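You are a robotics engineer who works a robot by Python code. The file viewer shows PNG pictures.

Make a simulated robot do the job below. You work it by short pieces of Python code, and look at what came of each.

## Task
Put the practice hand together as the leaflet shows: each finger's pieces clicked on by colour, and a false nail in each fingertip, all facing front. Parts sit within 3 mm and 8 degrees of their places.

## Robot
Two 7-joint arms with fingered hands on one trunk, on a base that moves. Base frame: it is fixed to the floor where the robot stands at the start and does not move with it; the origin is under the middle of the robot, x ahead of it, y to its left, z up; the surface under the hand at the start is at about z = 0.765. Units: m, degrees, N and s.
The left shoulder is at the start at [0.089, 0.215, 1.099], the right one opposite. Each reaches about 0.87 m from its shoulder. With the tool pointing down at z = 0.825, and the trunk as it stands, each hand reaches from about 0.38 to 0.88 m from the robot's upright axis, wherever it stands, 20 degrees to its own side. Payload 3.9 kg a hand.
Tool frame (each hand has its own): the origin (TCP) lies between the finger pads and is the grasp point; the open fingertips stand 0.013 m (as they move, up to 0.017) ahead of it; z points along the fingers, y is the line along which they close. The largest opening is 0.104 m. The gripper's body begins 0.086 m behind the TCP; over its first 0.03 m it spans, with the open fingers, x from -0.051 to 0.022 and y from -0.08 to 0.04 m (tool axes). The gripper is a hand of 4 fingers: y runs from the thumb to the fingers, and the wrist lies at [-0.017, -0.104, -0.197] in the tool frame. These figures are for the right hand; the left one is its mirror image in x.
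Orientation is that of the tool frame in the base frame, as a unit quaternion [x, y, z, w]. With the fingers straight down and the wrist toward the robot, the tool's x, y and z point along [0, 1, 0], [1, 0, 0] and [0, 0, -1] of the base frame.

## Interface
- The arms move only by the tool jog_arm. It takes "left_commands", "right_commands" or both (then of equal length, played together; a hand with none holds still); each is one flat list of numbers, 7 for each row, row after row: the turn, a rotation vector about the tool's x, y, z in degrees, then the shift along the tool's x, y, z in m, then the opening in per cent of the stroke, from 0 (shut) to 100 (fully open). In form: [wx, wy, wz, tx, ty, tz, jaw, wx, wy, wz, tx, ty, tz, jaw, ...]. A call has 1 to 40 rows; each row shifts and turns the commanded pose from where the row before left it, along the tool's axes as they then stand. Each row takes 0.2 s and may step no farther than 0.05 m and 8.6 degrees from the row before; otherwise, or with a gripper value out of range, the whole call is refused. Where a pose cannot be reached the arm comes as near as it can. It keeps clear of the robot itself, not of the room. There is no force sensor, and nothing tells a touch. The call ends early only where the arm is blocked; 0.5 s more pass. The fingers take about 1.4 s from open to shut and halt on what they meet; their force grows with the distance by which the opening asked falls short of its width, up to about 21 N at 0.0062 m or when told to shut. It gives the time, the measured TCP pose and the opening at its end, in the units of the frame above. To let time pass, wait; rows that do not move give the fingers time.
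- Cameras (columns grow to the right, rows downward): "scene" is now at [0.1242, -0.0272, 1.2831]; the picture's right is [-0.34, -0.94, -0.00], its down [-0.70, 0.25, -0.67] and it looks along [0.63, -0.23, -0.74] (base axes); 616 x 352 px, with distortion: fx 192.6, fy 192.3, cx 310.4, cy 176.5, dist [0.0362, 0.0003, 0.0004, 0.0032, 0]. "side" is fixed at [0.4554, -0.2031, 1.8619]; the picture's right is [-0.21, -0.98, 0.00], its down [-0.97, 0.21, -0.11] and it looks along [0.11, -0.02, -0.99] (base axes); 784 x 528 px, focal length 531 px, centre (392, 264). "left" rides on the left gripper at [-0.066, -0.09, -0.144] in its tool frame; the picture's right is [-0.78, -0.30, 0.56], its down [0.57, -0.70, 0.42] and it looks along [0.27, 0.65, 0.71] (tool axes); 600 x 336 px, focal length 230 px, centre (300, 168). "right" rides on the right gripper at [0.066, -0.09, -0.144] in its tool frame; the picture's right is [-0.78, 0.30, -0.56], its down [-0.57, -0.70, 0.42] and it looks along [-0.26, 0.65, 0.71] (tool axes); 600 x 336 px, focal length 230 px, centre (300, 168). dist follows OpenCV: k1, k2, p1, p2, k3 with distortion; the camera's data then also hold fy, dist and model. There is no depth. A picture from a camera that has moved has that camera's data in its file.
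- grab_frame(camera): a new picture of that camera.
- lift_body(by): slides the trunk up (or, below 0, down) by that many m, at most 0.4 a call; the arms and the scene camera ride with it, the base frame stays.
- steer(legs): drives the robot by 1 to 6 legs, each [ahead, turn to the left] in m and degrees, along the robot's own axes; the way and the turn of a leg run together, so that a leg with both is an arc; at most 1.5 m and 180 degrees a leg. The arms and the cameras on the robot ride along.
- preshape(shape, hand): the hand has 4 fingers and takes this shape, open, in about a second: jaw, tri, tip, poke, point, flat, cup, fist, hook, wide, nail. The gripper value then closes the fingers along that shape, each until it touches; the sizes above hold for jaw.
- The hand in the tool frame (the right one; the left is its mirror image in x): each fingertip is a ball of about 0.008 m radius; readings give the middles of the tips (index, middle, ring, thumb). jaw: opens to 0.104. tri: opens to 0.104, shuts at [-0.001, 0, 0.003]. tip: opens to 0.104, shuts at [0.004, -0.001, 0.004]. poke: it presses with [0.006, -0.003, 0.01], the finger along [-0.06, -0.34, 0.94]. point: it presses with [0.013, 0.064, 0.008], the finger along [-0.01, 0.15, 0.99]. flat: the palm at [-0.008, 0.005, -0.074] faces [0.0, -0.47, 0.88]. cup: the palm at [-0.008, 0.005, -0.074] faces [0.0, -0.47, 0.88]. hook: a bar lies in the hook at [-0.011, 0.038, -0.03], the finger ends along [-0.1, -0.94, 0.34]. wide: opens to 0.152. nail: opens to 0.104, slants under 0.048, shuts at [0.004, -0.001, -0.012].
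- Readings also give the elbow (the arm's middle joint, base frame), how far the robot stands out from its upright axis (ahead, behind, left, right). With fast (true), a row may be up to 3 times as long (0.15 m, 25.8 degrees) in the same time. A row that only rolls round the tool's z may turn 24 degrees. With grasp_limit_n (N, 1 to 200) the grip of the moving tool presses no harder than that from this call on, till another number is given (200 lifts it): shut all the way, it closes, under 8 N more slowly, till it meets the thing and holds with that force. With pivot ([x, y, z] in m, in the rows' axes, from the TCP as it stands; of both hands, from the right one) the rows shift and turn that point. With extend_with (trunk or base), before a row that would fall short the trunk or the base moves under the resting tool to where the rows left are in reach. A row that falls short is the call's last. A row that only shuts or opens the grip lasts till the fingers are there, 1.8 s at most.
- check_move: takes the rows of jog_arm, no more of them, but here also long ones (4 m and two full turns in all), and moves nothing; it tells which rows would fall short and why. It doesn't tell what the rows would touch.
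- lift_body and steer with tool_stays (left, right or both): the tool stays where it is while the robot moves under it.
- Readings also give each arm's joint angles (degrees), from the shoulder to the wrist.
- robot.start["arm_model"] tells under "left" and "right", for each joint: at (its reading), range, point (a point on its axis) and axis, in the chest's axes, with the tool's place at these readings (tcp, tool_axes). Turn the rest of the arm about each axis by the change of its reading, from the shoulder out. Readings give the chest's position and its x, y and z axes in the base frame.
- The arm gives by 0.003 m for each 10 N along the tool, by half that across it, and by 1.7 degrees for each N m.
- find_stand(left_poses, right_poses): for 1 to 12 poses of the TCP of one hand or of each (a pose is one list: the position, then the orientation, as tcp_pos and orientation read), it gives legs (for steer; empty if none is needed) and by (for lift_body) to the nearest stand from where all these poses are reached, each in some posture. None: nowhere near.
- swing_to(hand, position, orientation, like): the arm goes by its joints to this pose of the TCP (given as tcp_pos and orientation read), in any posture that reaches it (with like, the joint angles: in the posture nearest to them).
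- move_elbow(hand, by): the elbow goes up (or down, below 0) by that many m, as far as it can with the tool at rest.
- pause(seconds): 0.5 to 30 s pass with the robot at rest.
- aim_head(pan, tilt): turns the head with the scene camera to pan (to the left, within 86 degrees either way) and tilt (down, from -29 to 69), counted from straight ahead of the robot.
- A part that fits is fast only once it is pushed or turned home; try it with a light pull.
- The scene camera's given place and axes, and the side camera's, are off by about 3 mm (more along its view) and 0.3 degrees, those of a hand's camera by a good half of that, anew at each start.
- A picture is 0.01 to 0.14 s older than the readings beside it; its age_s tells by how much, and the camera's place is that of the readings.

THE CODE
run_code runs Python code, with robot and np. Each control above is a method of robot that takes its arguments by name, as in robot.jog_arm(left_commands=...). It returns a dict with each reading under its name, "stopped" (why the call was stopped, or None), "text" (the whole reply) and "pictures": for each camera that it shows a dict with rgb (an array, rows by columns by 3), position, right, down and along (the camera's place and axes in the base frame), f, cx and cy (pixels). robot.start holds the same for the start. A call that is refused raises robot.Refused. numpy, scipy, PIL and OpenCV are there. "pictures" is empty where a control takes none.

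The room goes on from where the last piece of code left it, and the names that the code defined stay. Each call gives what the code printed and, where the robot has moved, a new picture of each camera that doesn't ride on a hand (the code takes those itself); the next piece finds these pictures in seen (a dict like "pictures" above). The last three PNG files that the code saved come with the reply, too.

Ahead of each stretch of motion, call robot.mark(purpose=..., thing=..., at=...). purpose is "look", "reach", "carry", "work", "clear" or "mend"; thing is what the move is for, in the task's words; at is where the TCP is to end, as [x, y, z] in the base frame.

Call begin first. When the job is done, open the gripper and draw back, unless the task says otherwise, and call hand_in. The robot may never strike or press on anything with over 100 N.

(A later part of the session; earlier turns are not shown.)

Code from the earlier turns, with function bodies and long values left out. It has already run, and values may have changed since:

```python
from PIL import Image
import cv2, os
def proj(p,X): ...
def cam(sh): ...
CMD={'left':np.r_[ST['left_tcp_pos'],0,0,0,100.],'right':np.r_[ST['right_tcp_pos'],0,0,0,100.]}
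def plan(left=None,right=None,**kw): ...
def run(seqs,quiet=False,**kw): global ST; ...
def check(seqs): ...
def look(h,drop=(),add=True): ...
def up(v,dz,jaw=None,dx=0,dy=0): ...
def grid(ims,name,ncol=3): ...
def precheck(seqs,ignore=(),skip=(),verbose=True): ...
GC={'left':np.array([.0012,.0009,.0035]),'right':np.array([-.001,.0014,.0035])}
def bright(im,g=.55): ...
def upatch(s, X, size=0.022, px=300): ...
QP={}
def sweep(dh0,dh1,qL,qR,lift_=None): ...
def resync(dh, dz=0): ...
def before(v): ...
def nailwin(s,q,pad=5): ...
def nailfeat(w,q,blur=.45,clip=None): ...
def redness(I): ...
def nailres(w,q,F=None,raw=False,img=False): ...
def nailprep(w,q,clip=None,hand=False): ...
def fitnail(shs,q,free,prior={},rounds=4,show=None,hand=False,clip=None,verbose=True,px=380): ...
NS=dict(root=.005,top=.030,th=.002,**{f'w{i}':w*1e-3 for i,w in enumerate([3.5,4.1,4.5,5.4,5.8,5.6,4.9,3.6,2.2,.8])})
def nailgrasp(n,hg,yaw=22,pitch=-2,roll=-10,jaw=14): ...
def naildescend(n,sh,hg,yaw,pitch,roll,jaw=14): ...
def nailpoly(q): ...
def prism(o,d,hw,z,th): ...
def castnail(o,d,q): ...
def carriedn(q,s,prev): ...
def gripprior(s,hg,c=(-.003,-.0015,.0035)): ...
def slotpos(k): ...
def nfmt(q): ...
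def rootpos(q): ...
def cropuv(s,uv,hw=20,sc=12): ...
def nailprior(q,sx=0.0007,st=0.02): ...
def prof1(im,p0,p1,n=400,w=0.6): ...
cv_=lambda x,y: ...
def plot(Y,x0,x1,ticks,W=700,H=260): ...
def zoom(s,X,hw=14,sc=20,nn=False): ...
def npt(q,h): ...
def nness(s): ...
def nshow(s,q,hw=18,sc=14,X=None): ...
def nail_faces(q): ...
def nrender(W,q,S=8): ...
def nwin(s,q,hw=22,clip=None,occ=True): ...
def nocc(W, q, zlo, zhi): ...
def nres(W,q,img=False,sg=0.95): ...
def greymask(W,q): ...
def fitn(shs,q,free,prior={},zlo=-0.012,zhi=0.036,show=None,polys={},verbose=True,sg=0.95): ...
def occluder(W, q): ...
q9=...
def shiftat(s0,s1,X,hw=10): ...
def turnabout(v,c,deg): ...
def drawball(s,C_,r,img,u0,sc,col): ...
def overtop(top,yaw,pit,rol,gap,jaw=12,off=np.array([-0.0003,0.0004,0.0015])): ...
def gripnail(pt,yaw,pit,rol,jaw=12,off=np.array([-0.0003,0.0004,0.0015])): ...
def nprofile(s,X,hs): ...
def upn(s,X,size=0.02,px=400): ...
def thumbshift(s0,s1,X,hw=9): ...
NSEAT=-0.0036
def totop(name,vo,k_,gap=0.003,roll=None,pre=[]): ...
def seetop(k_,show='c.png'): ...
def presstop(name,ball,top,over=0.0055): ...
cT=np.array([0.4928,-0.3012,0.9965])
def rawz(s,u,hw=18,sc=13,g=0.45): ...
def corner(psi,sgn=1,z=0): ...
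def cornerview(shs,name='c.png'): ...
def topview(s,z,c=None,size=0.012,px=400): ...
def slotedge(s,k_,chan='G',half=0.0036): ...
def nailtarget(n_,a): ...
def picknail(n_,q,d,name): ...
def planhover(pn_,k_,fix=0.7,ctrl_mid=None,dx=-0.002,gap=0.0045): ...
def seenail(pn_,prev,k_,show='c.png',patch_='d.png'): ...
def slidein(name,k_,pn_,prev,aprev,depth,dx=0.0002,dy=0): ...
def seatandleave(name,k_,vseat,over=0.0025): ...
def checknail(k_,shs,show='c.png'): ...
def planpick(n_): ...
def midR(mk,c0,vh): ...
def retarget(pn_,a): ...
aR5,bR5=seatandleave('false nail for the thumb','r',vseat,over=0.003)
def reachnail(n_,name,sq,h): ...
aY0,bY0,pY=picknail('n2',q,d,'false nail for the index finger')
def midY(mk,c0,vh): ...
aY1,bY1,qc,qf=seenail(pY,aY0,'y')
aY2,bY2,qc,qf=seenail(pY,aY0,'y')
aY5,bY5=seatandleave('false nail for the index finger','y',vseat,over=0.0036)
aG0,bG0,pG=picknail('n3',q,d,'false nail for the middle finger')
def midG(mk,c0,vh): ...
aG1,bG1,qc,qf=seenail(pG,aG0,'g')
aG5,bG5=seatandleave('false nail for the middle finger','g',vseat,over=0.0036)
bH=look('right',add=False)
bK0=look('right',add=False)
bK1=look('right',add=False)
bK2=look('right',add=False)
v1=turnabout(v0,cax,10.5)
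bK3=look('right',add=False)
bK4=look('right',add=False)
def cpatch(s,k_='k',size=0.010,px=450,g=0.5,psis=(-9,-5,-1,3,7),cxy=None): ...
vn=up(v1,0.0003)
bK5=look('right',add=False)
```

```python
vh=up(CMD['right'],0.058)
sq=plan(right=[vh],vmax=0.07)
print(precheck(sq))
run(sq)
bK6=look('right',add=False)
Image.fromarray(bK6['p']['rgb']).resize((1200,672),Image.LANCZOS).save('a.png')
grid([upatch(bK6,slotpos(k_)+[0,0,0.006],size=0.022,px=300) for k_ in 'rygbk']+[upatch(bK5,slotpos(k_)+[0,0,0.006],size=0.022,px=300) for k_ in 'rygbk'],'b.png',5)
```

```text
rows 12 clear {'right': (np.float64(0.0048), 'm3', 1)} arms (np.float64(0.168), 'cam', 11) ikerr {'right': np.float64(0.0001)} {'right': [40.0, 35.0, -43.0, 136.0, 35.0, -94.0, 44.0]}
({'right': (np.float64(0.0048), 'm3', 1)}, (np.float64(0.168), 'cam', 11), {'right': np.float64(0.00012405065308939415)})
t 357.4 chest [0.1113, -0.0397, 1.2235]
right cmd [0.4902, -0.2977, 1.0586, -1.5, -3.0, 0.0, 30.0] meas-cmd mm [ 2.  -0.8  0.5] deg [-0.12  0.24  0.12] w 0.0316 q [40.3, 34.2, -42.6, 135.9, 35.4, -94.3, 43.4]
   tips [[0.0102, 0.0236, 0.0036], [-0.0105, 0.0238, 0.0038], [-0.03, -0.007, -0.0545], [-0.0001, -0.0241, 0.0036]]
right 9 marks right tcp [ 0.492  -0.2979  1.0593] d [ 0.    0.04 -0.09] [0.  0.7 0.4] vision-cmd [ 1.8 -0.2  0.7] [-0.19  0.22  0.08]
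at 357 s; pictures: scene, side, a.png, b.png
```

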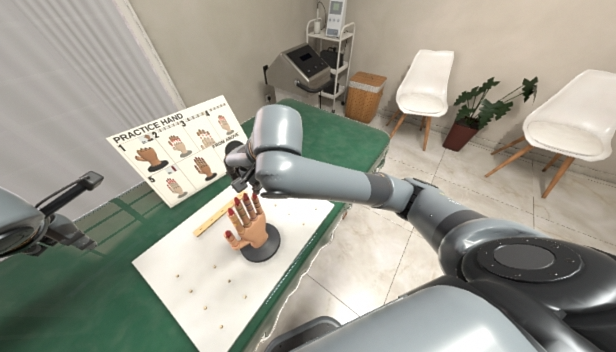

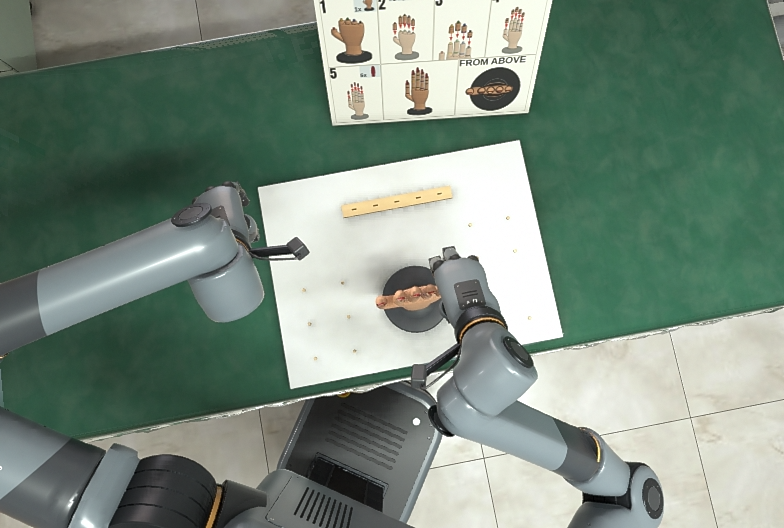

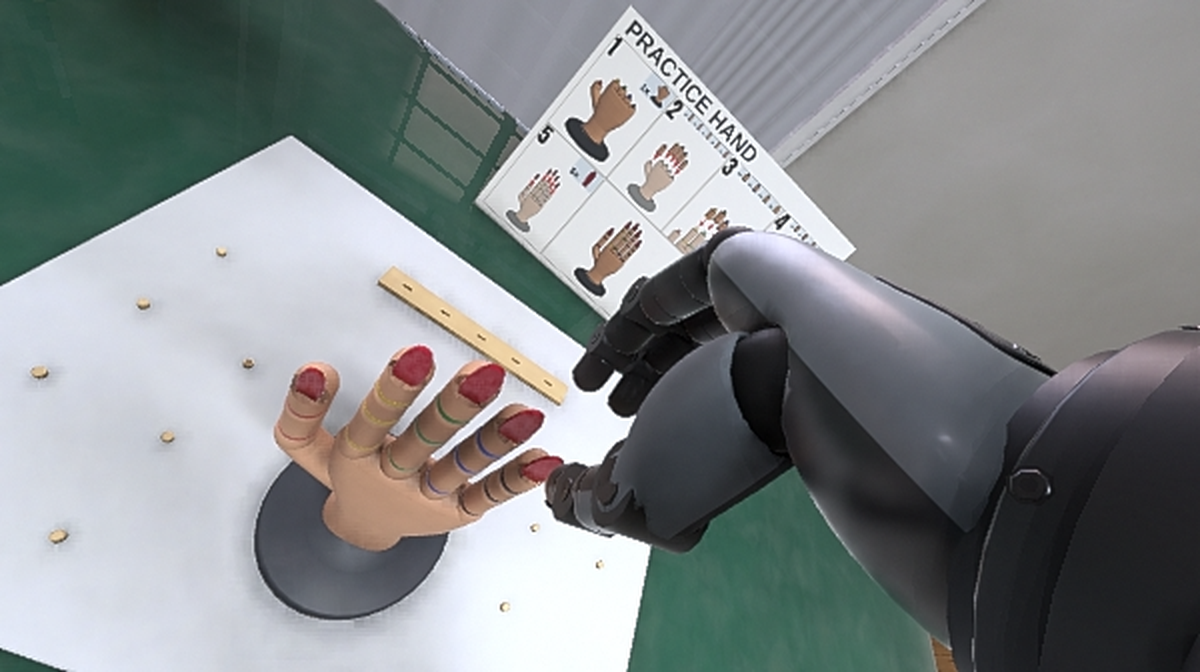

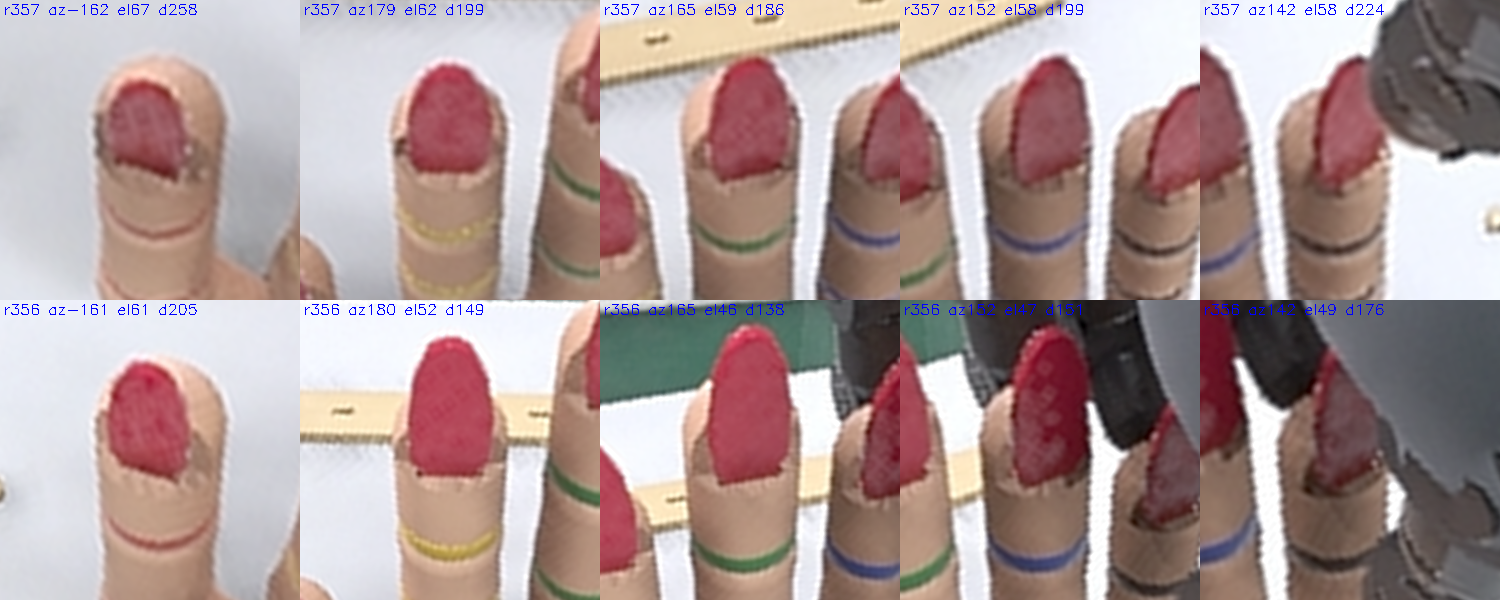

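```python
for k_ in 'rygb':
    checknail(k_,[bH,bK0,bK5,bK6],show=None)
checknail('k',[bK5,bK6],show='c.png')
for k_ in 'rygb':
    print(k_,'tip psi stored',np.degrees(QP[k_]['tpsi']).round(1))
Image.fromarray(np.hstack([cpatch(bK5,k_,px=300,size=0.012) for k_ in 'rygbk'])).save('b.png')
```

```text
nail {'x': 491.0, 'y': -197.1, 'z': 954.3, 'tx': -0.5, 'ty': -1.8, 'tpsi': 8.7} sd {'x': 0.1, 'y': 0.08, 'z': 0.12, 'tx': 0.24, 'ty': 0.22, 'tpsi': 0.93} sg [13.6, 12.1, 11.7, 12.8]
r origin - slot [ 0.5  0.3 -2. ]
nail {'x': 489.6, 'y': -229.2, 'z': 1018.1, 'tx': 0.4, 'ty': -2.0, 'tpsi': 0.8} sd {'x': 0.09, 'y': 0.04, 'z': 0.08, 'tx': 0.11, 'ty': 0.16, 'tpsi': 0.67} sg [12.1, 6.8, 7.5, 12.1]
y origin - slot [ 0.1  0.1 -1.2]
nail {'x': 488.9, 'y': -253.2, 'z': 1035.0, 'tx': -0.4, 'ty': -2.5, 'tpsi': 1.2} sd {'x': 0.09, 'y': 0.04, 'z': 0.06, 'tx': 0.14, 'ty': 0.21, 'tpsi': 0.47} sg [14.0, 8.7, 6.7, 11.0]
g origin - slot [-0.3  0.1 -0.7]
nail {'x': 487.6, 'y': -277.2, 'z': 1023.6, 'tx': -1.0, 'ty': 1.3, 'tpsi': 0.8} sd {'x': 0.1, 'y': 0.09, 'z': 0.11, 'tx': 0.24, 'ty': 0.23, 'tpsi': 0.54} sg [15.5, 10.3, 12.4, 12.1]
b origin - slot [-1.  -0.1 -2. ]
nail {'x': 488.3, 'y': -301.0, 'z': 1001.1, 'tx': -1.1, 'ty': 0.2, 'tpsi': 2.0} sd {'x': 0.2, 'y': 0.17, 'z': 0.27, 'tx': 0.59, 'ty': 0.52, 'tpsi': 1.39} sg [10.8, 15.3]
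k origin - slot [ 0.  -0.2 -2.5]
r tip psi stored -0.5
y tip psi stored -0.6
g tip psi stored -0.6
b tip psi stored -2.7
at 357 s; pictures: c.png, b.png
```

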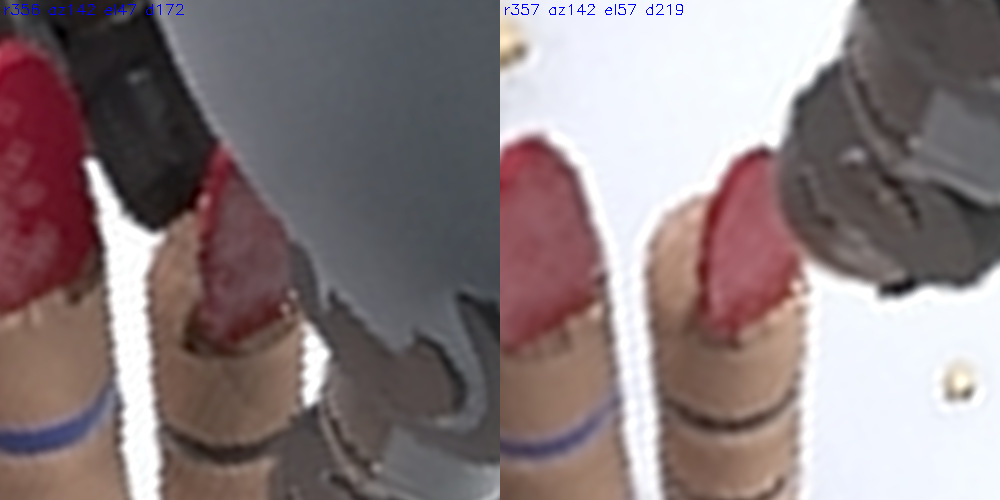

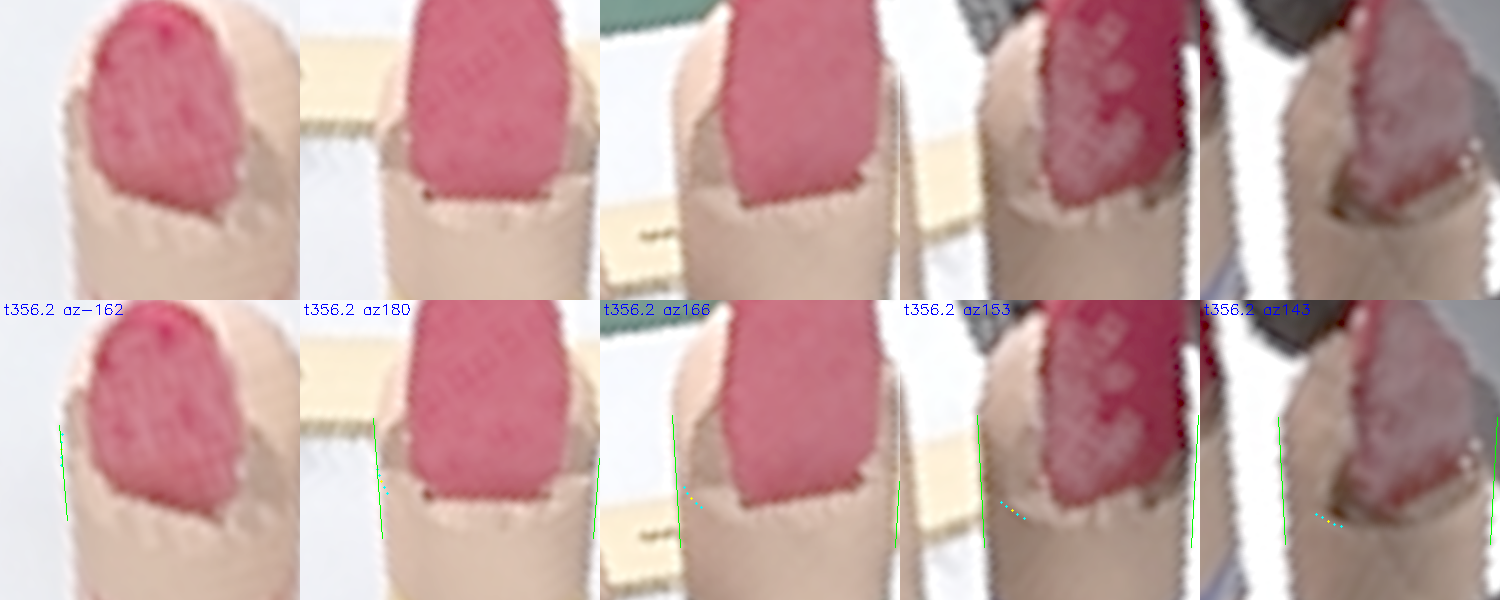

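```python
ALL={}
def scan(n,o,d=0):
    if isinstance(o,dict) and 'p' in o and 'st' in o and 'cam' in o:
        ALL.setdefault(id(o),(n,o))
    elif isinstance(o,(list,tuple)) and d<2 and len(o)<50:
        for i,x in enumerate(o): scan(f'{n}[{i}]',x,d+1)
for n,o in list(globals().items()):
    if n in('ALL','LOG'): continue
    try: scan(n,o)
    except Exception as e: pass
L_=sorted(ALL.values(),key=lambda a:a[1]['st']['clock'])
X=slotpos('r')
for n,s in L_:
    if s['st']['clock']>285:
        p=cam(s); d=X-p['position']; D=np.linalg.norm(d); d/=D; uv=proj(p,X)[0]
        print(n,s['cam'],s['st']['clock'],'az%.0f el%.0f d%.0f'%(np.degrees(np.arctan2(-d[1],-d[0])),np.degrees(np.arcsin(-d[2])),D*1e3),np.round(uv))
print(NS, {k:v for k,v in q9.items()}, NSEAT)
```

```text
aB left 287.2 az-29 el7 d178 [ 2466. -3342.]
bB right 287.2 az-127 el26 d351 [199.  85.]
shs[0] left 290.7 az-107 el52 d311 [299. 240.]
shs[1] right 290.7 az-127 el26 d351 [199.  85.]
aB2 left 291.5 az-107 el52 d309 [297. 240.]
bB2 right 291.5 az-127 el26 d351 [199.  85.]
aB3 left 292.8 az-107 el51 d302 [293. 238.]
bB3 right 292.8 az-127 el26 d351 [199.  85.]
F_[0][0] left 294.1 az-107 el50 d299 [291. 238.]
F_[0][1] right 294.1 az-127 el26 d351 [200.  85.]
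s right 294.9 az-127 el26 d351 [199.  85.]
a_ left 294.9 az-107 el51 d302 [293. 239.]
aB5 left 297.4 az-106 el53 d316 [301. 244.]
bB5 right 297.4 az-127 el26 d351 [199.  85.]
aR0 left 304.6 az-40 el6 d205 [-1503.  2354.]
bR0 right 304.6 az-127 el26 d351 [199.  85.]
aR1 left 308.5 az-116 el56 d209 [325. 227.]
bR1 right 308.5 az-127 el26 d351 [199.  85.]
aR2 left 309.0 az-116 el57 d208 [328. 228.]
bR2 right 309.0 az-127 el26 d351 [199.  85.]
aR3 left 309.6 az-116 el57 d207 [327. 228.]
bR3 right 309.6 az-127 el26 d351 [199.  85.]
aR4 left 310.7 az-116 el55 d201 [322. 225.]
bR4 right 310.7 az-127 el26 d351 [199.  85.]
aR5 left 313.5 az-116 el58 d218 [333. 231.]
bR5 right 313.5 az-127 el26 d351 [199.  85.]
aY0 left 320.6 az-49 el5 d233 [-576. 1011.]
bY0 right 320.6 az-127 el26 d351 [199.  85.]
aY1 left 324.1 az-112 el59 d281 [330. 245.]
bY1 right 324.1 az-127 el26 d351 [199.  85.]
aY2 left 324.8 az-111 el58 d279 [326. 243.]
bY2 right 324.8 az-127 el26 d351 [199.  85.]
aY3 left 325.5 az-111 el58 d279 [326. 243.]
bY3 right 325.5 az-127 el26 d351 [199.  85.]
aY4 left 326.5 az-111 el57 d272 [323. 242.]
bY4 right 326.5 az-127 el26 d351 [199.  85.]
aY5 left 329.4 az-111 el59 d287 [330. 247.]
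bY5 right 329.4 az-127 el26 d351 [199.  85.]
aG0 left 336.8 az-55 el4 d267 [-387.  720.]
bG0 right 336.8 az-127 el26 d351 [199.  85.]
aG1 left 340.2 az-110 el56 d304 [317. 244.]
bG1 right 340.2 az-127 el26 d351 [199.  85.]
aG2_ left 340.7 az-109 el56 d303 [316. 245.]
bG2_ right 340.7 az-127 el26 d351 [199.  85.]
aG4 left 341.9 az-109 el55 d298 [313. 243.]
bG4 right 341.9 az-127 el26 d351 [199.  85.]
aG5 left 345.0 az-109 el57 d311 [320. 247.]
bG5 right 345.0 az-127 el26 d351 [199.  85.]
bH right 348.3 az-169 el71 d253 [138. 214.]
bK0 right 349.3 az-168 el66 d201 [146. 187.]
bK1 right 351.1 az-169 el66 d201 [148. 189.]
bK2 right 352.6 az-158 el60 d214 [169. 162.]
bK3 right 353.7 az-162 el61 d210 [163. 169.]
bK4 right 354.5 az-161 el62 d211 [163. 169.]
bK5 right 356.2 az-161 el62 d210 [163. 171.]
bK6 right 357.4 az-162 el68 d264 [154. 197.]
{'root': 0.0052, 'top': 0.03, 'th': 0.00195, 'w0': 0.00405, 'w1': 0.0040999999999999995, 'w2': np.float64(0.004460773350395274), 'w3': np.float64(0.0053556847247678155), 'w4': np.float64(0.005823530844761078), 'w5': np.float64(0.005785199123807485), 'w6': np.float64(0.005296671954949876), 'w7': np.float64(0.004096869832067609), 'w8': np.float64(0.003011610127055913), 'w9': np.float64(0.0007789239269993355), 'sh': 0.0} {'x': np.float64(0.48824222164673864), 'y': np.float64(-0.30024085495740654), 'z': np.float64(1.0102420900727478), 'tx': np.float64(-0.03373007498065232), 'ty': np.float64(-0.04074759945031581), 'tpsi': np.float64(-0.1223336994427171), 'root': np.float64(0.005320149519966152), 'top': 0.03, 'th': 0.00195, 'w0': np.float64(0.0040685126551811375), 'w1': 0.0040999999999999995, 'w2': np.float64(0.004460773350395274), 'w3': np.float64(0.0053556847247678155), 'w4': np.float64(0.005823530844761078), 'w5': np.float64(0.005785199123807485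), 'w6': np.float64(0.005296671954949876), 'w7': np.float64(0.004096869832067609), 'w8': np.float64(0.003011610127055913), 'w9': np.float64(0.0007789239269993355), 'sh': 0.0, 'tcp': array([ 0.4867, -0.299 ,  1.0346])} -0.0036
at 357 s; pictures: none, as the robot has not moved
```

```python
def fn(k_,shs,show=None,free=['x','y','z','tx','ty','tpsi'],psi0=None,**kw):
    sp=slotpos(k_); q_=dict(q9); q_.update(NS); q_.update(x=sp[0],y=sp[1],z=sp[2]-0.0022,tx=0,ty=0,tpsi=np.radians(psi0 if psi0 is not None else 0)); q_.update(kw)
    return fitnail(shs,q_,free,prior={'x':(sp[0],0.0007),'y':(sp[1],0.0007)},rounds=6,hand=True,clip=sp[2],show=show,px=250)
Lv=[aY0,aY1,aY5,aG1,aG5]
print('left only'); fn('r',[aR5,aY1,aY2,aY5,aG1,aG5])
print('obs only'); fn('r',[bR5,bY0,bY5,bG0,bG5])
print('left+obs'); fn('r',[aR5,aY1,aY5,aG5,bY0,bG0,bG5])
print('front only'); fn('r',[bK0,bK1,bK2,bK3,bK4,bK5])
print('all'); qr=fn('r',[aR5,aY5,bY0,bG5,bK0,bK2,bK5],show='c.png')
print('y all'); qy=fn('y',[aY5,aG1,bG0,bG5,bK0,bK2,bK5],show='b.png')
```

```text
left only
nail {'x': 490.6, 'y': -197.3, 'z': 954.3, 'tx': -0.4, 'ty': -1.0, 'tpsi': 2.4} sd {'x': 0.1, 'y': 0.21, 'z': 0.17, 'tx': 0.61, 'ty': 0.26, 'tpsi': 0.6} sg [18.7, 15.9, 12.7, 14.1, 11.6, 15.9]
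obs only
nail {'x': 490.4, 'y': -196.9, 'z': 955.5, 'tx': 1.8, 'ty': -1.1, 'tpsi': 5.1} sd {'x': 0.15, 'y': 0.19, 'z': 0.18, 'tx': 0.72, 'ty': 0.56, 'tpsi': 0.61} sg [8.0, 10.7, 9.3, 12.1, 9.9]
left+obs
nail {'x': 489.8, 'y': -197.6, 'z': 955.9, 'tx': 1.3, 'ty': -0.8, 'tpsi': 4.8} sd {'x': 0.11, 'y': 0.18, 'z': 0.16, 'tx': 0.54, 'ty': 0.28, 'tpsi': 0.59} sg [17.1, 12.6, 18.0, 13.4, 10.9, 11.9, 10.0]
front only
nail {'x': 491.1, 'y': -197.0, 'z': 955.0, 'tx': 0.0, 'ty': -2.2, 'tpsi': 7.2} sd {'x': 0.08, 'y': 0.05, 'z': 0.09, 'tx': 0.15, 'ty': 0.16, 'tpsi': 0.66} sg [13.3, 11.9, 12.1, 11.7, 11.0, 11.8]
all
nail {'x': 490.7, 'y': -197.1, 'z': 955.8, 'tx': 0.3, 'ty': -2.0, 'tpsi': 3.4} sd {'x': 0.07, 'y': 0.07, 'z': 0.08, 'tx': 0.21, 'ty': 0.19, 'tpsi': 0.48} sg [18.5, 11.2, 11.3, 9.7, 13.8, 12.4, 12.2]
y all
numpy/_core/fromnumeric.py:3860: RuntimeWarning: Mean of empty slice.
  return _methods._mean(a, axis=axis, dtype=dtype,
numpy/_core/_methods.py:144: RuntimeWarning: invalid value encountered in scalar divide
  ret = ret.dtype.type(ret / rcount)
nail {'x': 489.8, 'y': -229.3, 'z': 1018.2, 'tx': 0.2, 'ty': -1.6, 'tpsi': -0.3} sd {'x': 0.06, 'y': 0.03, 'z': 0.05, 'tx': 0.09, 'ty': 0.13, 'tpsi': 0.5} sg [15.2, 11.6, 9.1, 7.2, 7.5, 7.2]
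at 357 s; pictures: c.png, b.png
```

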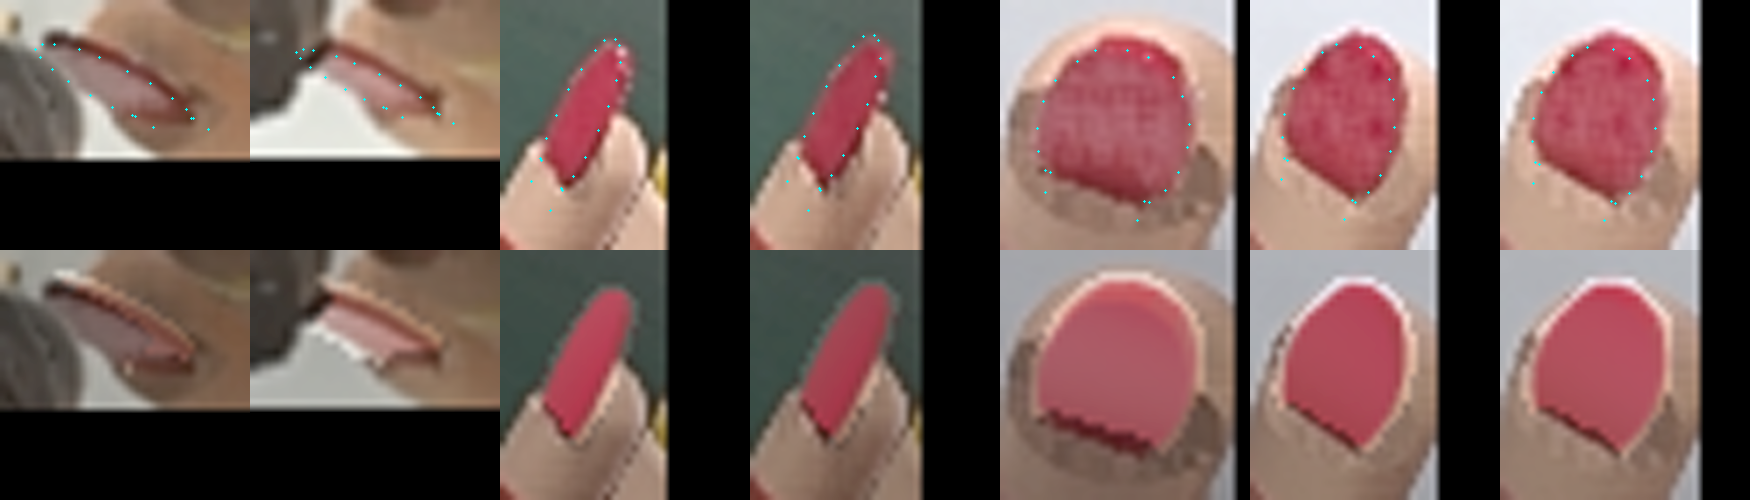

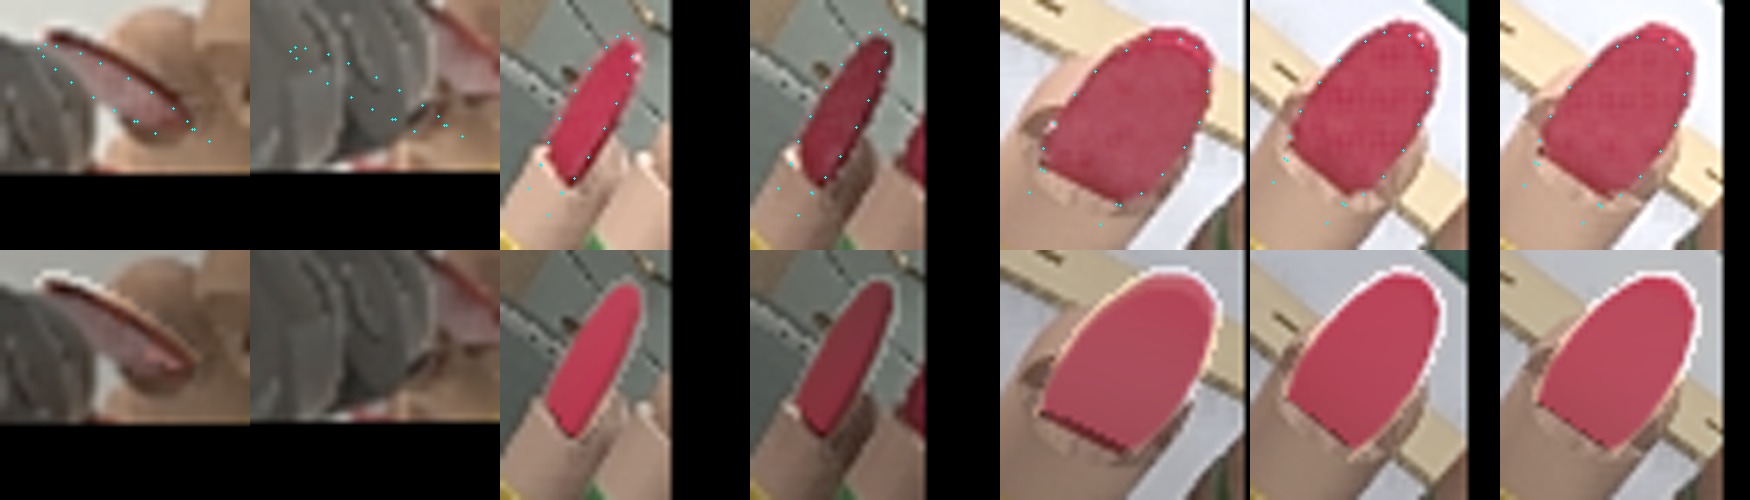

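```python
def rect(s,X,size=0.012,px=360):
    g=(np.arange(px)+.5)/px*2-1; gx,gy=np.meshgrid(g,g)
    P=X+size*np.stack([-gy,-gx,0*gx],-1)   # up = +x, left = +y
    uv=proj(cam(s),P.reshape(-1,3)).reshape(px,px,2)-.5
    return cv2.remap(s['p']['rgb'],uv[...,0].astype('f4'),uv[...,1].astype('f4'),cv2.INTER_CUBIC)
FV=[bK0,bK1,bK2,bK3,bK4,bK5]
rows=[]
for k_ in 'rygb':
    X=slotpos(k_); ims=[]; angs=[]
    for s in FV:
        I_=rect(s,X); G=I_[...,1].astype(float)
        px=360; sc=0.024/px
        ys=[];xs=[]
        for c in range(int(180-0.003/sc),int(180+0.003/sc)):
            col=G[150:260,c]; d=np.gradient(cv2.GaussianBlur(col[:,None],(1,0),sigmaX=0,sigmaY=3)[:,0]) if False else np.gradient(np.convolve(np.pad(col,4,'edge'),np.ones(9)/9,'valid'))
            j=np.argmax(d); w=np.clip(d[max(0,j-14):j+15],0,None)**2; jj=np.arange(max(0,j-14),max(0,j-14)+len(w))
            xs.append(c); ys.append(150+(w*jj).sum()/w.sum())
        m,b=np.polyfit(xs,ys,1); angs.append(-np.degrees(np.arctan(m)))
        I2=np.ascontiguousarray(bright(I_,.8)); cv2.line(I2,(xs[0],int(m*xs[0]+b)),(xs[-1],int(m*xs[-1]+b)),(0,255,255),1)
        ims.append(cv2.resize(I2,(250,250),interpolation=cv2.INTER_AREA))
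    print(k_,np.round(angs,1),np.round(np.mean(angs),1))
    rows.append(np.hstack(ims))
Image.fromarray(np.vstack(rows)).save('c.png')
```

```text
r [-1.7 -1.3  0.2 -0.7 -0.4 -0.1] -0.7
y [-3.1 -2.8 -2.  -2.  -2.3 -1.7] -2.3
g [-1.5 -1.2 -0.7 -0.9 -1.  -0.8] -1.0
b [ -4.4  -4.4  -0.6  -2.4  -5.  -23.3] -6.7
at 357 s; pictures: c.png
```

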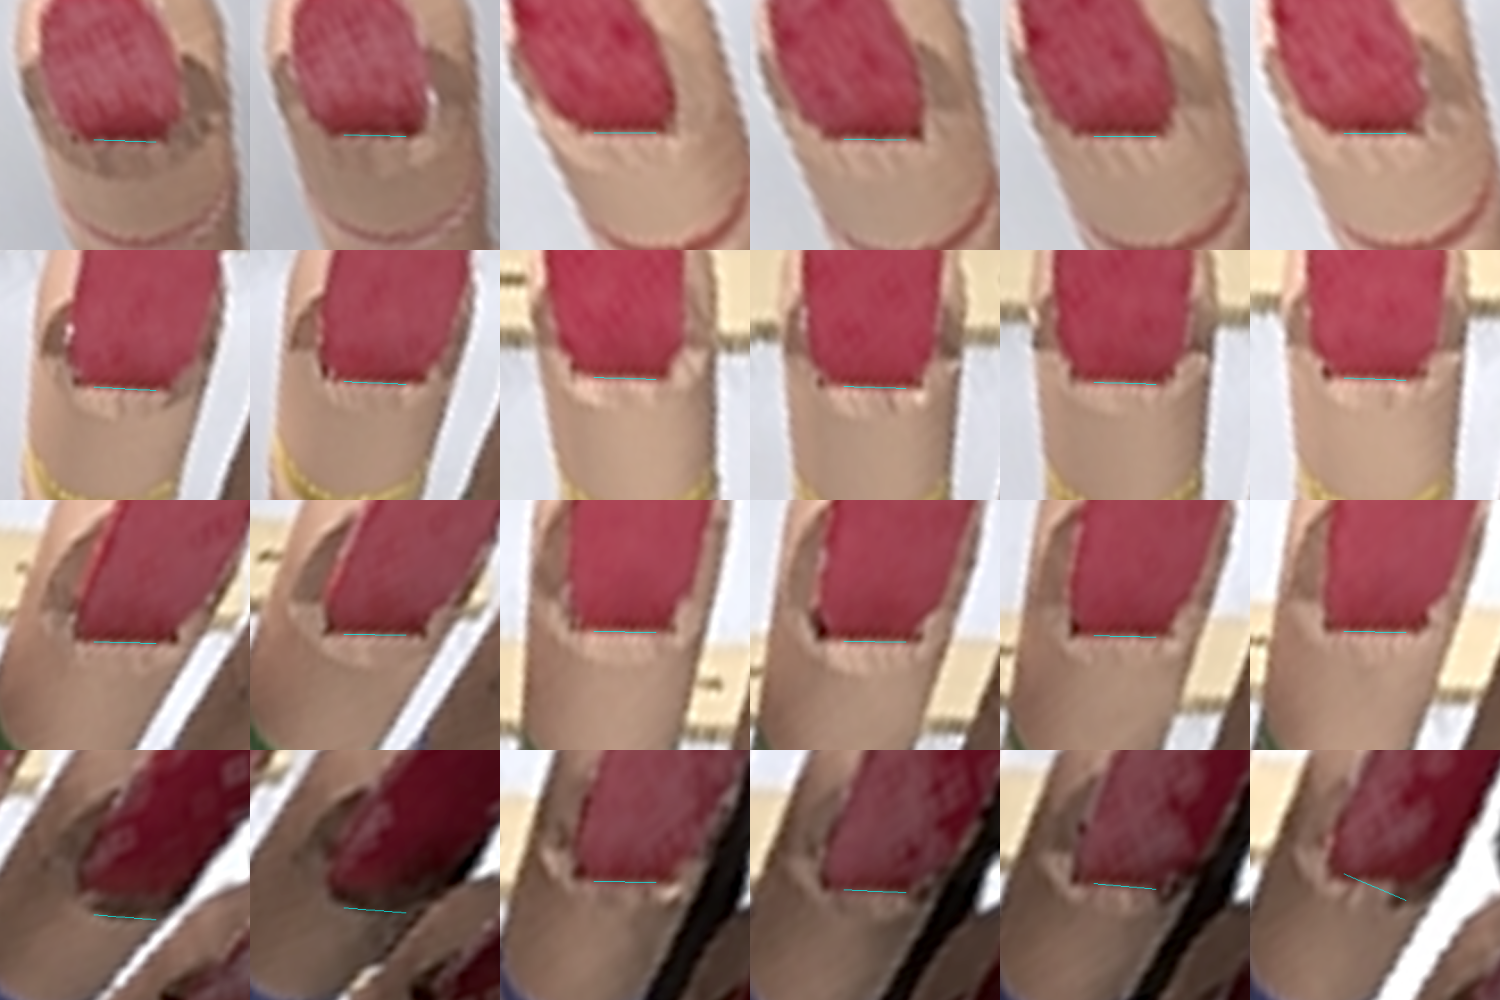

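```python
vR=np.array([0.47,-0.42,1.085,12,-8,0,100.])
mid=np.array([0.485,-0.335,1.075,2,-4,0,45.])
vLo=up(CMD['left'],0.02,jaw=100)
sq=plan(left=[vLo],right=[mid,vR],vmax=0.12)
print(precheck(sq)); print(len(sq['right']))
print(check(sq))
```

```text
rows 18 clear {'left': (np.float64(0.1761), 'i2', 17), 'right': (np.float64(0.0181), 'i3', 0)} arms (np.float64(0.168), 'cam', 0) ikerr {'left': np.float64(0.0), 'right': np.float64(0.0002)} {'left': [129.0, 111.0, -123.0, 135.0, -117.0, 86.0, -83.0], 'right': [29.0, 46.0, -17.0, 133.0, 61.0, -82.0, 12.0]}
({'left': (np.float64(0.1761), 'i2', 17), 'right': (np.float64(0.0181), 'i3', 0)}, (np.float64(0.168), 'cam', 0), {'left': np.float64(4.19640665483955e-05), 'right': np.float64(0.00019934998616905034)})
6
['every row is in reach']
None
at 357 s; pictures: scene, side
```

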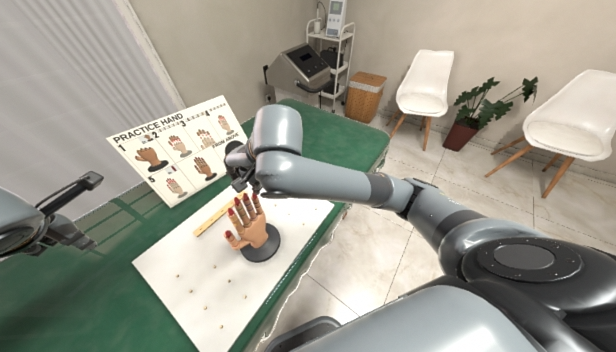

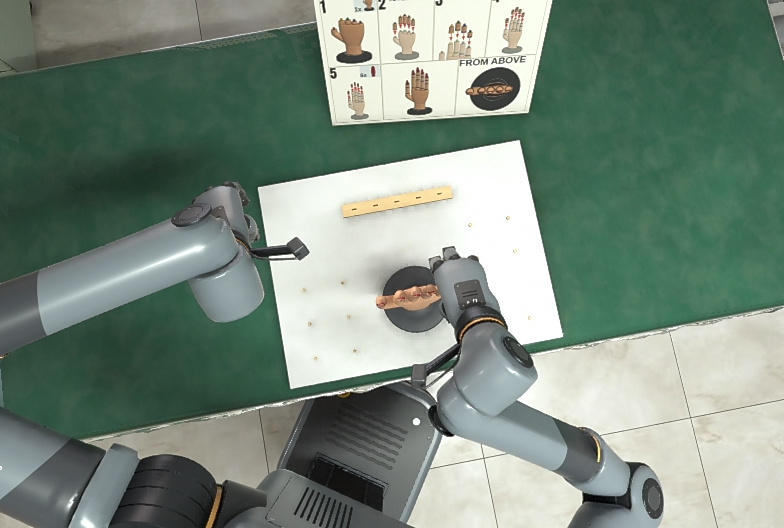

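```python
robot.mark(purpose='clear',thing='practice hand',at=[float(x) for x in vR[:3]])
run(sq)
bF=look('right',add=False)
Image.fromarray(bF['p']['rgb']).resize((1200,672),Image.LANCZOS).save('a.png')
grid([upatch(bF,slotpos(k_)+[0,0,0.004],size=0.02,px=300) for k_ in 'rygbk']+[bright(cv2.resize(rect(bF,slotpos(k_)),(300,300)),.8) for k_ in 'rygbk'],'b.png',5)
```

```text
t 359.2 chest [0.1113, -0.0397, 1.2235]
left cmd [0.66, -0.02, 1.08, 15.0, -5.0, -2.0, 100.0] meas-cmd mm [ 2.9 -0.5  1.2] deg [-0.14  0.17 -0.21] w 0.0991 q [128.8, 111.1, -122.8, 134.3, -116.7, 85.5, -83.7]
   tips [[-0.0127, 0.0535, 0.0041], [0.0109, -0.0025, -0.0455], [0.0303, -0.0075, -0.0536], [0.0001, -0.0578, 0.0012]]
right cmd [0.47, -0.42, 1.085, 12.0, -8.0, 0.0, 100.0] meas-cmd mm [2.3 0.1 1.4] deg [-0.22  0.31 -0.05] w 0.1007 q [30.0, 46.0, -17.1, 132.1, 60.9, -82.3, 12.2]
   tips [[0.0118, 0.0569, 0.003], [-0.0109, 0.0585, 0.0039], [-0.03, -0.007, -0.0545], [0.0, -0.0592, 0.0004]]
right 9 marks right tcp [ 0.4728 -0.4203  1.0868] d [-0.   -0.04 -0.03] [-0.5 -0.2 -0.2] vision-cmd [ 2.8 -0.3  1.8] [-0.24  0.21 -0.01]
at 359 s; pictures: scene, side, a.png, b.png
```

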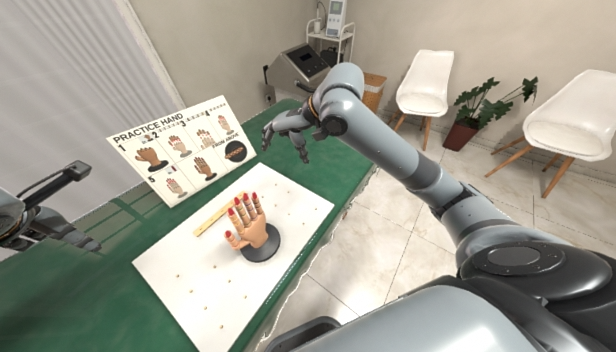

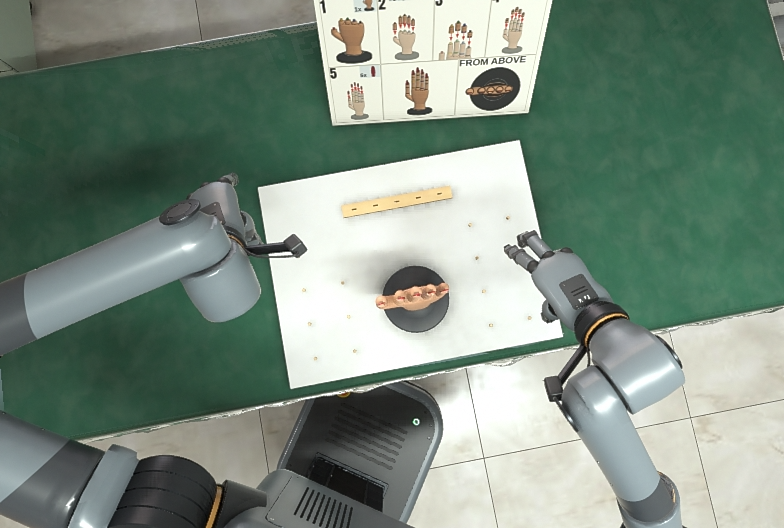

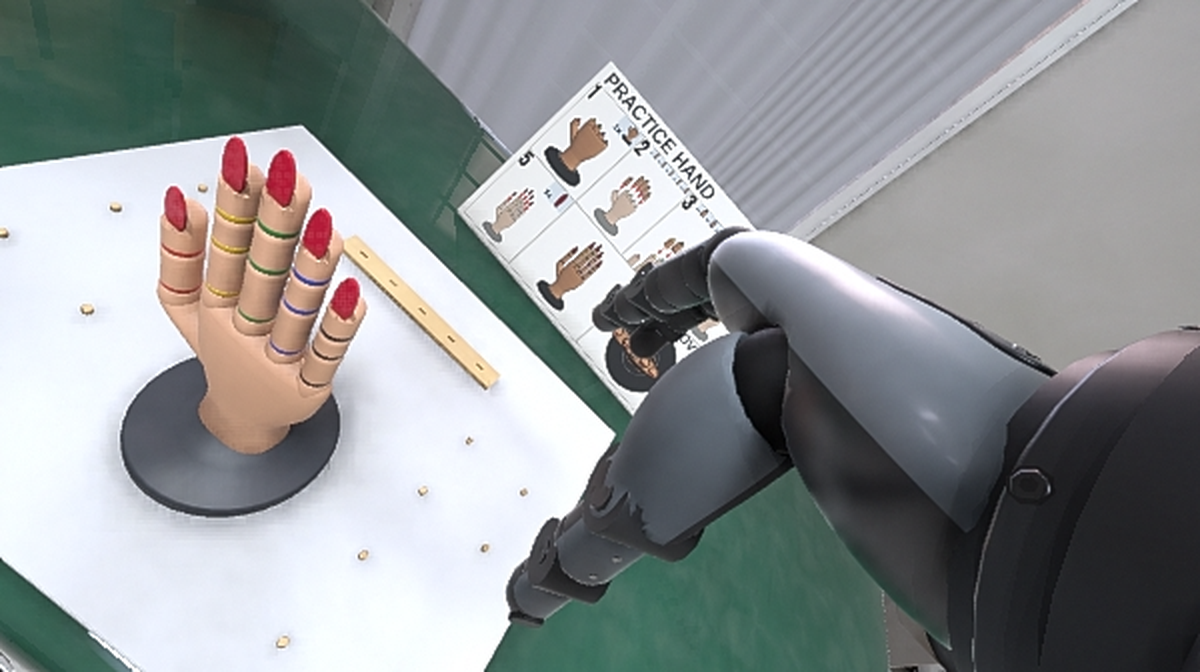

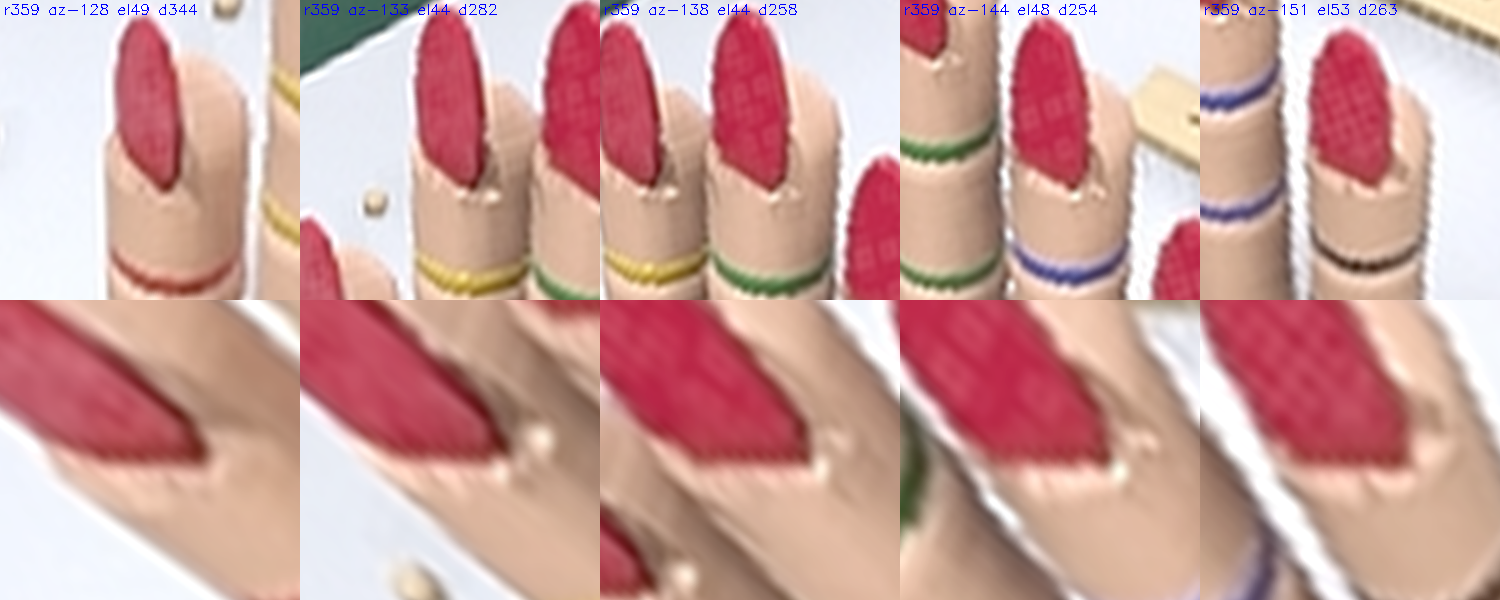

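```python
def lipang(s,k_,half=0.003,lo=190,hi=250,cx=180):
    I_=rect(s,slotpos(k_)); G=I_[...,1].astype(float); sc=0.024/360; xs=[];ys=[]
    for c in range(int(cx-half/sc),int(cx+half/sc)):
        col=G[lo-30:hi,c]; d=np.gradient(np.convolve(np.pad(col,4,'edge'),np.ones(9)/9,'valid'))
        j=np.argmax(d); w=np.clip(d[max(0,j-14):j+15],0,None)**2; jj=np.arange(max(0,j-14),max(0,j-14)+len(w))
        xs.append(c); ys.append((w*jj).sum()/w.sum())
    return -np.degrees(np.arctan(np.polyfit(xs,ys,1)[0]))
extra=[look('right',add=False) for _ in range(2)]
for k_ in 'rygbk':
    print(k_,'lip',[round(lipang(s,k_),1) for s in [bF]+extra])
for k_ in 'rygbk':
    print(k_,end=' '); q_=fn(k_,[bK5,bK6,bF,extra[0]]); print('   origin-lip',np.round((npt(q_,0)-slotpos(k_))*1e3,1))
a=seen['side']['rgb'] if 'side' in seen else None
s0=robot.start['pictures']['side']['rgb']
Image.fromarray(np.hstack([s0[100:420,230:590],a[100:420,230:590]])).resize((1440,640),Image.LANCZOS).save('c.png')
```

```text
right 9 marks right tcp [ 0.4728 -0.4203  1.0868] d [-0.   -0.03 -0.04] [-0.5 -0.2 -0.3] vision-cmd [ 2.8 -0.3  1.8] [-0.24  0.21 -0.02]
right 9 marks right tcp [ 0.4728 -0.4203  1.0868] d [-0.   -0.03 -0.03] [-0.5 -0.2 -0.3] vision-cmd [ 2.8 -0.3  1.8] [-0.24  0.21 -0.02]
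r lip [np.float64(-0.8), np.float64(-0.7), np.float64(-0.6)]
y lip [np.float64(-3.6), np.float64(-3.5), np.float64(-3.5)]
g lip [np.float64(-1.5), np.float64(-1.6), np.float64(-1.4)]
b lip [np.float64(-2.0), np.float64(-1.6), np.float64(-1.9)]
k lip [np.float64(-1.7), np.float64(-1.5), np.float64(-1.7)]
r nail {'x': 490.9, 'y': -196.7, 'z': 954.7, 'tx': 0.9, 'ty': -1.4, 'tpsi': 2.9} sd {'x': 0.07, 'y': 0.08, 'z': 0.08, 'tx': 0.25, 'ty': 0.19, 'tpsi': 0.39} sg [12.1, 11.8, 14.2, 14.2]
   origin-lip [ 0.5  0.7 -1.6]
y nail {'x': 490.1, 'y': -229.1, 'z': 1017.9, 'tx': 0.6, 'ty': -1.4, 'tpsi': -0.4} sd {'x': 0.05, 'y': 0.04, 'z': 0.04, 'tx': 0.13, 'ty': 0.13, 'tpsi': 0.3} sg [7.1, 11.7, 13.4, 12.9]
   origin-lip [ 0.5  0.2 -1.4]
g nail {'x': 489.5, 'y': -253.2, 'z': 1033.8, 'tx': 0.2, 'ty': -1.0, 'tpsi': 1.5} sd {'x': 0.06, 'y': 0.05, 'z': 0.05, 'tx': 0.15, 'ty': 0.17, 'tpsi': 0.37} sg [6.6, 10.4, 12.8, 12.2]
   origin-lip [ 0.3  0.1 -1.8]
b nail {'x': 488.3, 'y': -277.5, 'z': 1023.4, 'tx': -1.0, 'ty': 0.6, 'tpsi': -1.4} sd {'x': 0.05, 'y': 0.05, 'z': 0.05, 'tx': 0.14, 'ty': 0.16, 'tpsi': 0.4} sg [12.1, 11.7, 12.7, 12.7]
   origin-lip [-0.3 -0.4 -2.2]
k nail {'x': 488.3, 'y': -300.8, 'z': 1001.1, 'tx': 0.0, 'ty': 0.1, 'tpsi': 0.1} sd {'x': 0.08, 'y': 0.07, 'z': 0.1, 'tx': 0.23, 'ty': 0.23, 'tpsi': 0.71} sg [10.8, 16.1, 14.6, 14.8]
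   origin-lip [ 0.   0.  -2.5]
at 359 s; pictures: c.png
```

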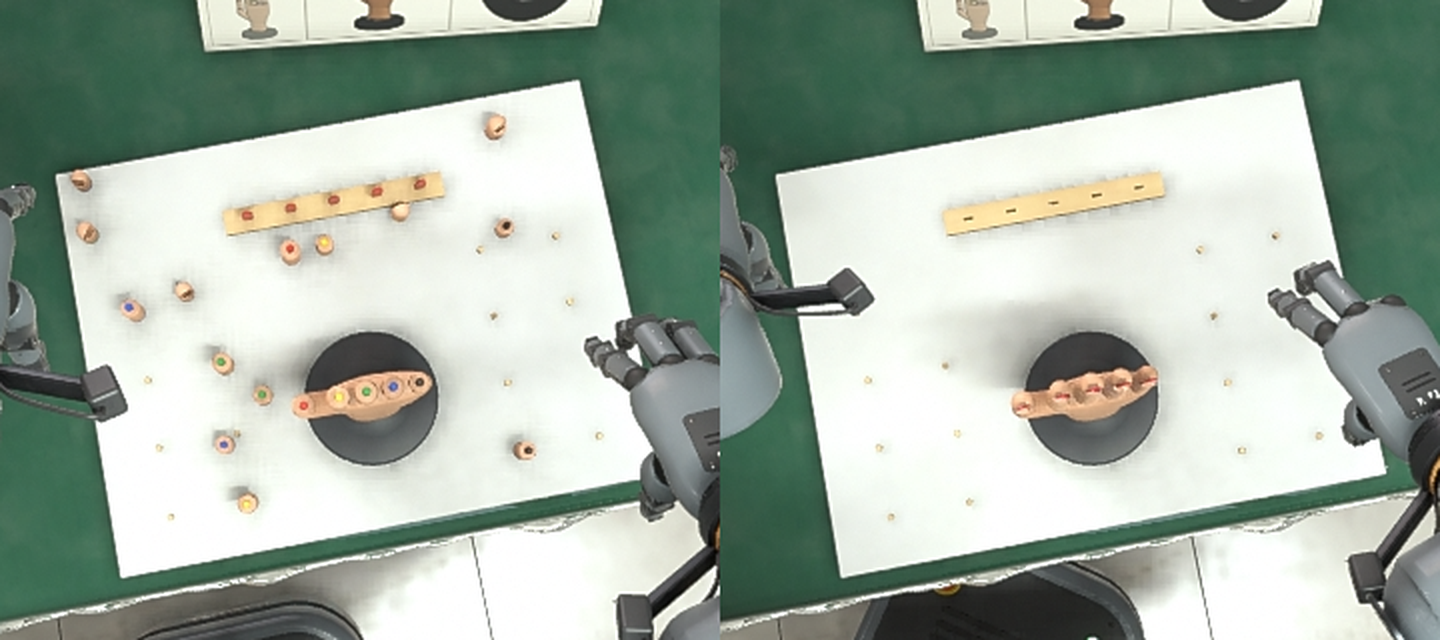

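Request:
hand_in()

```text
Handed in.
```

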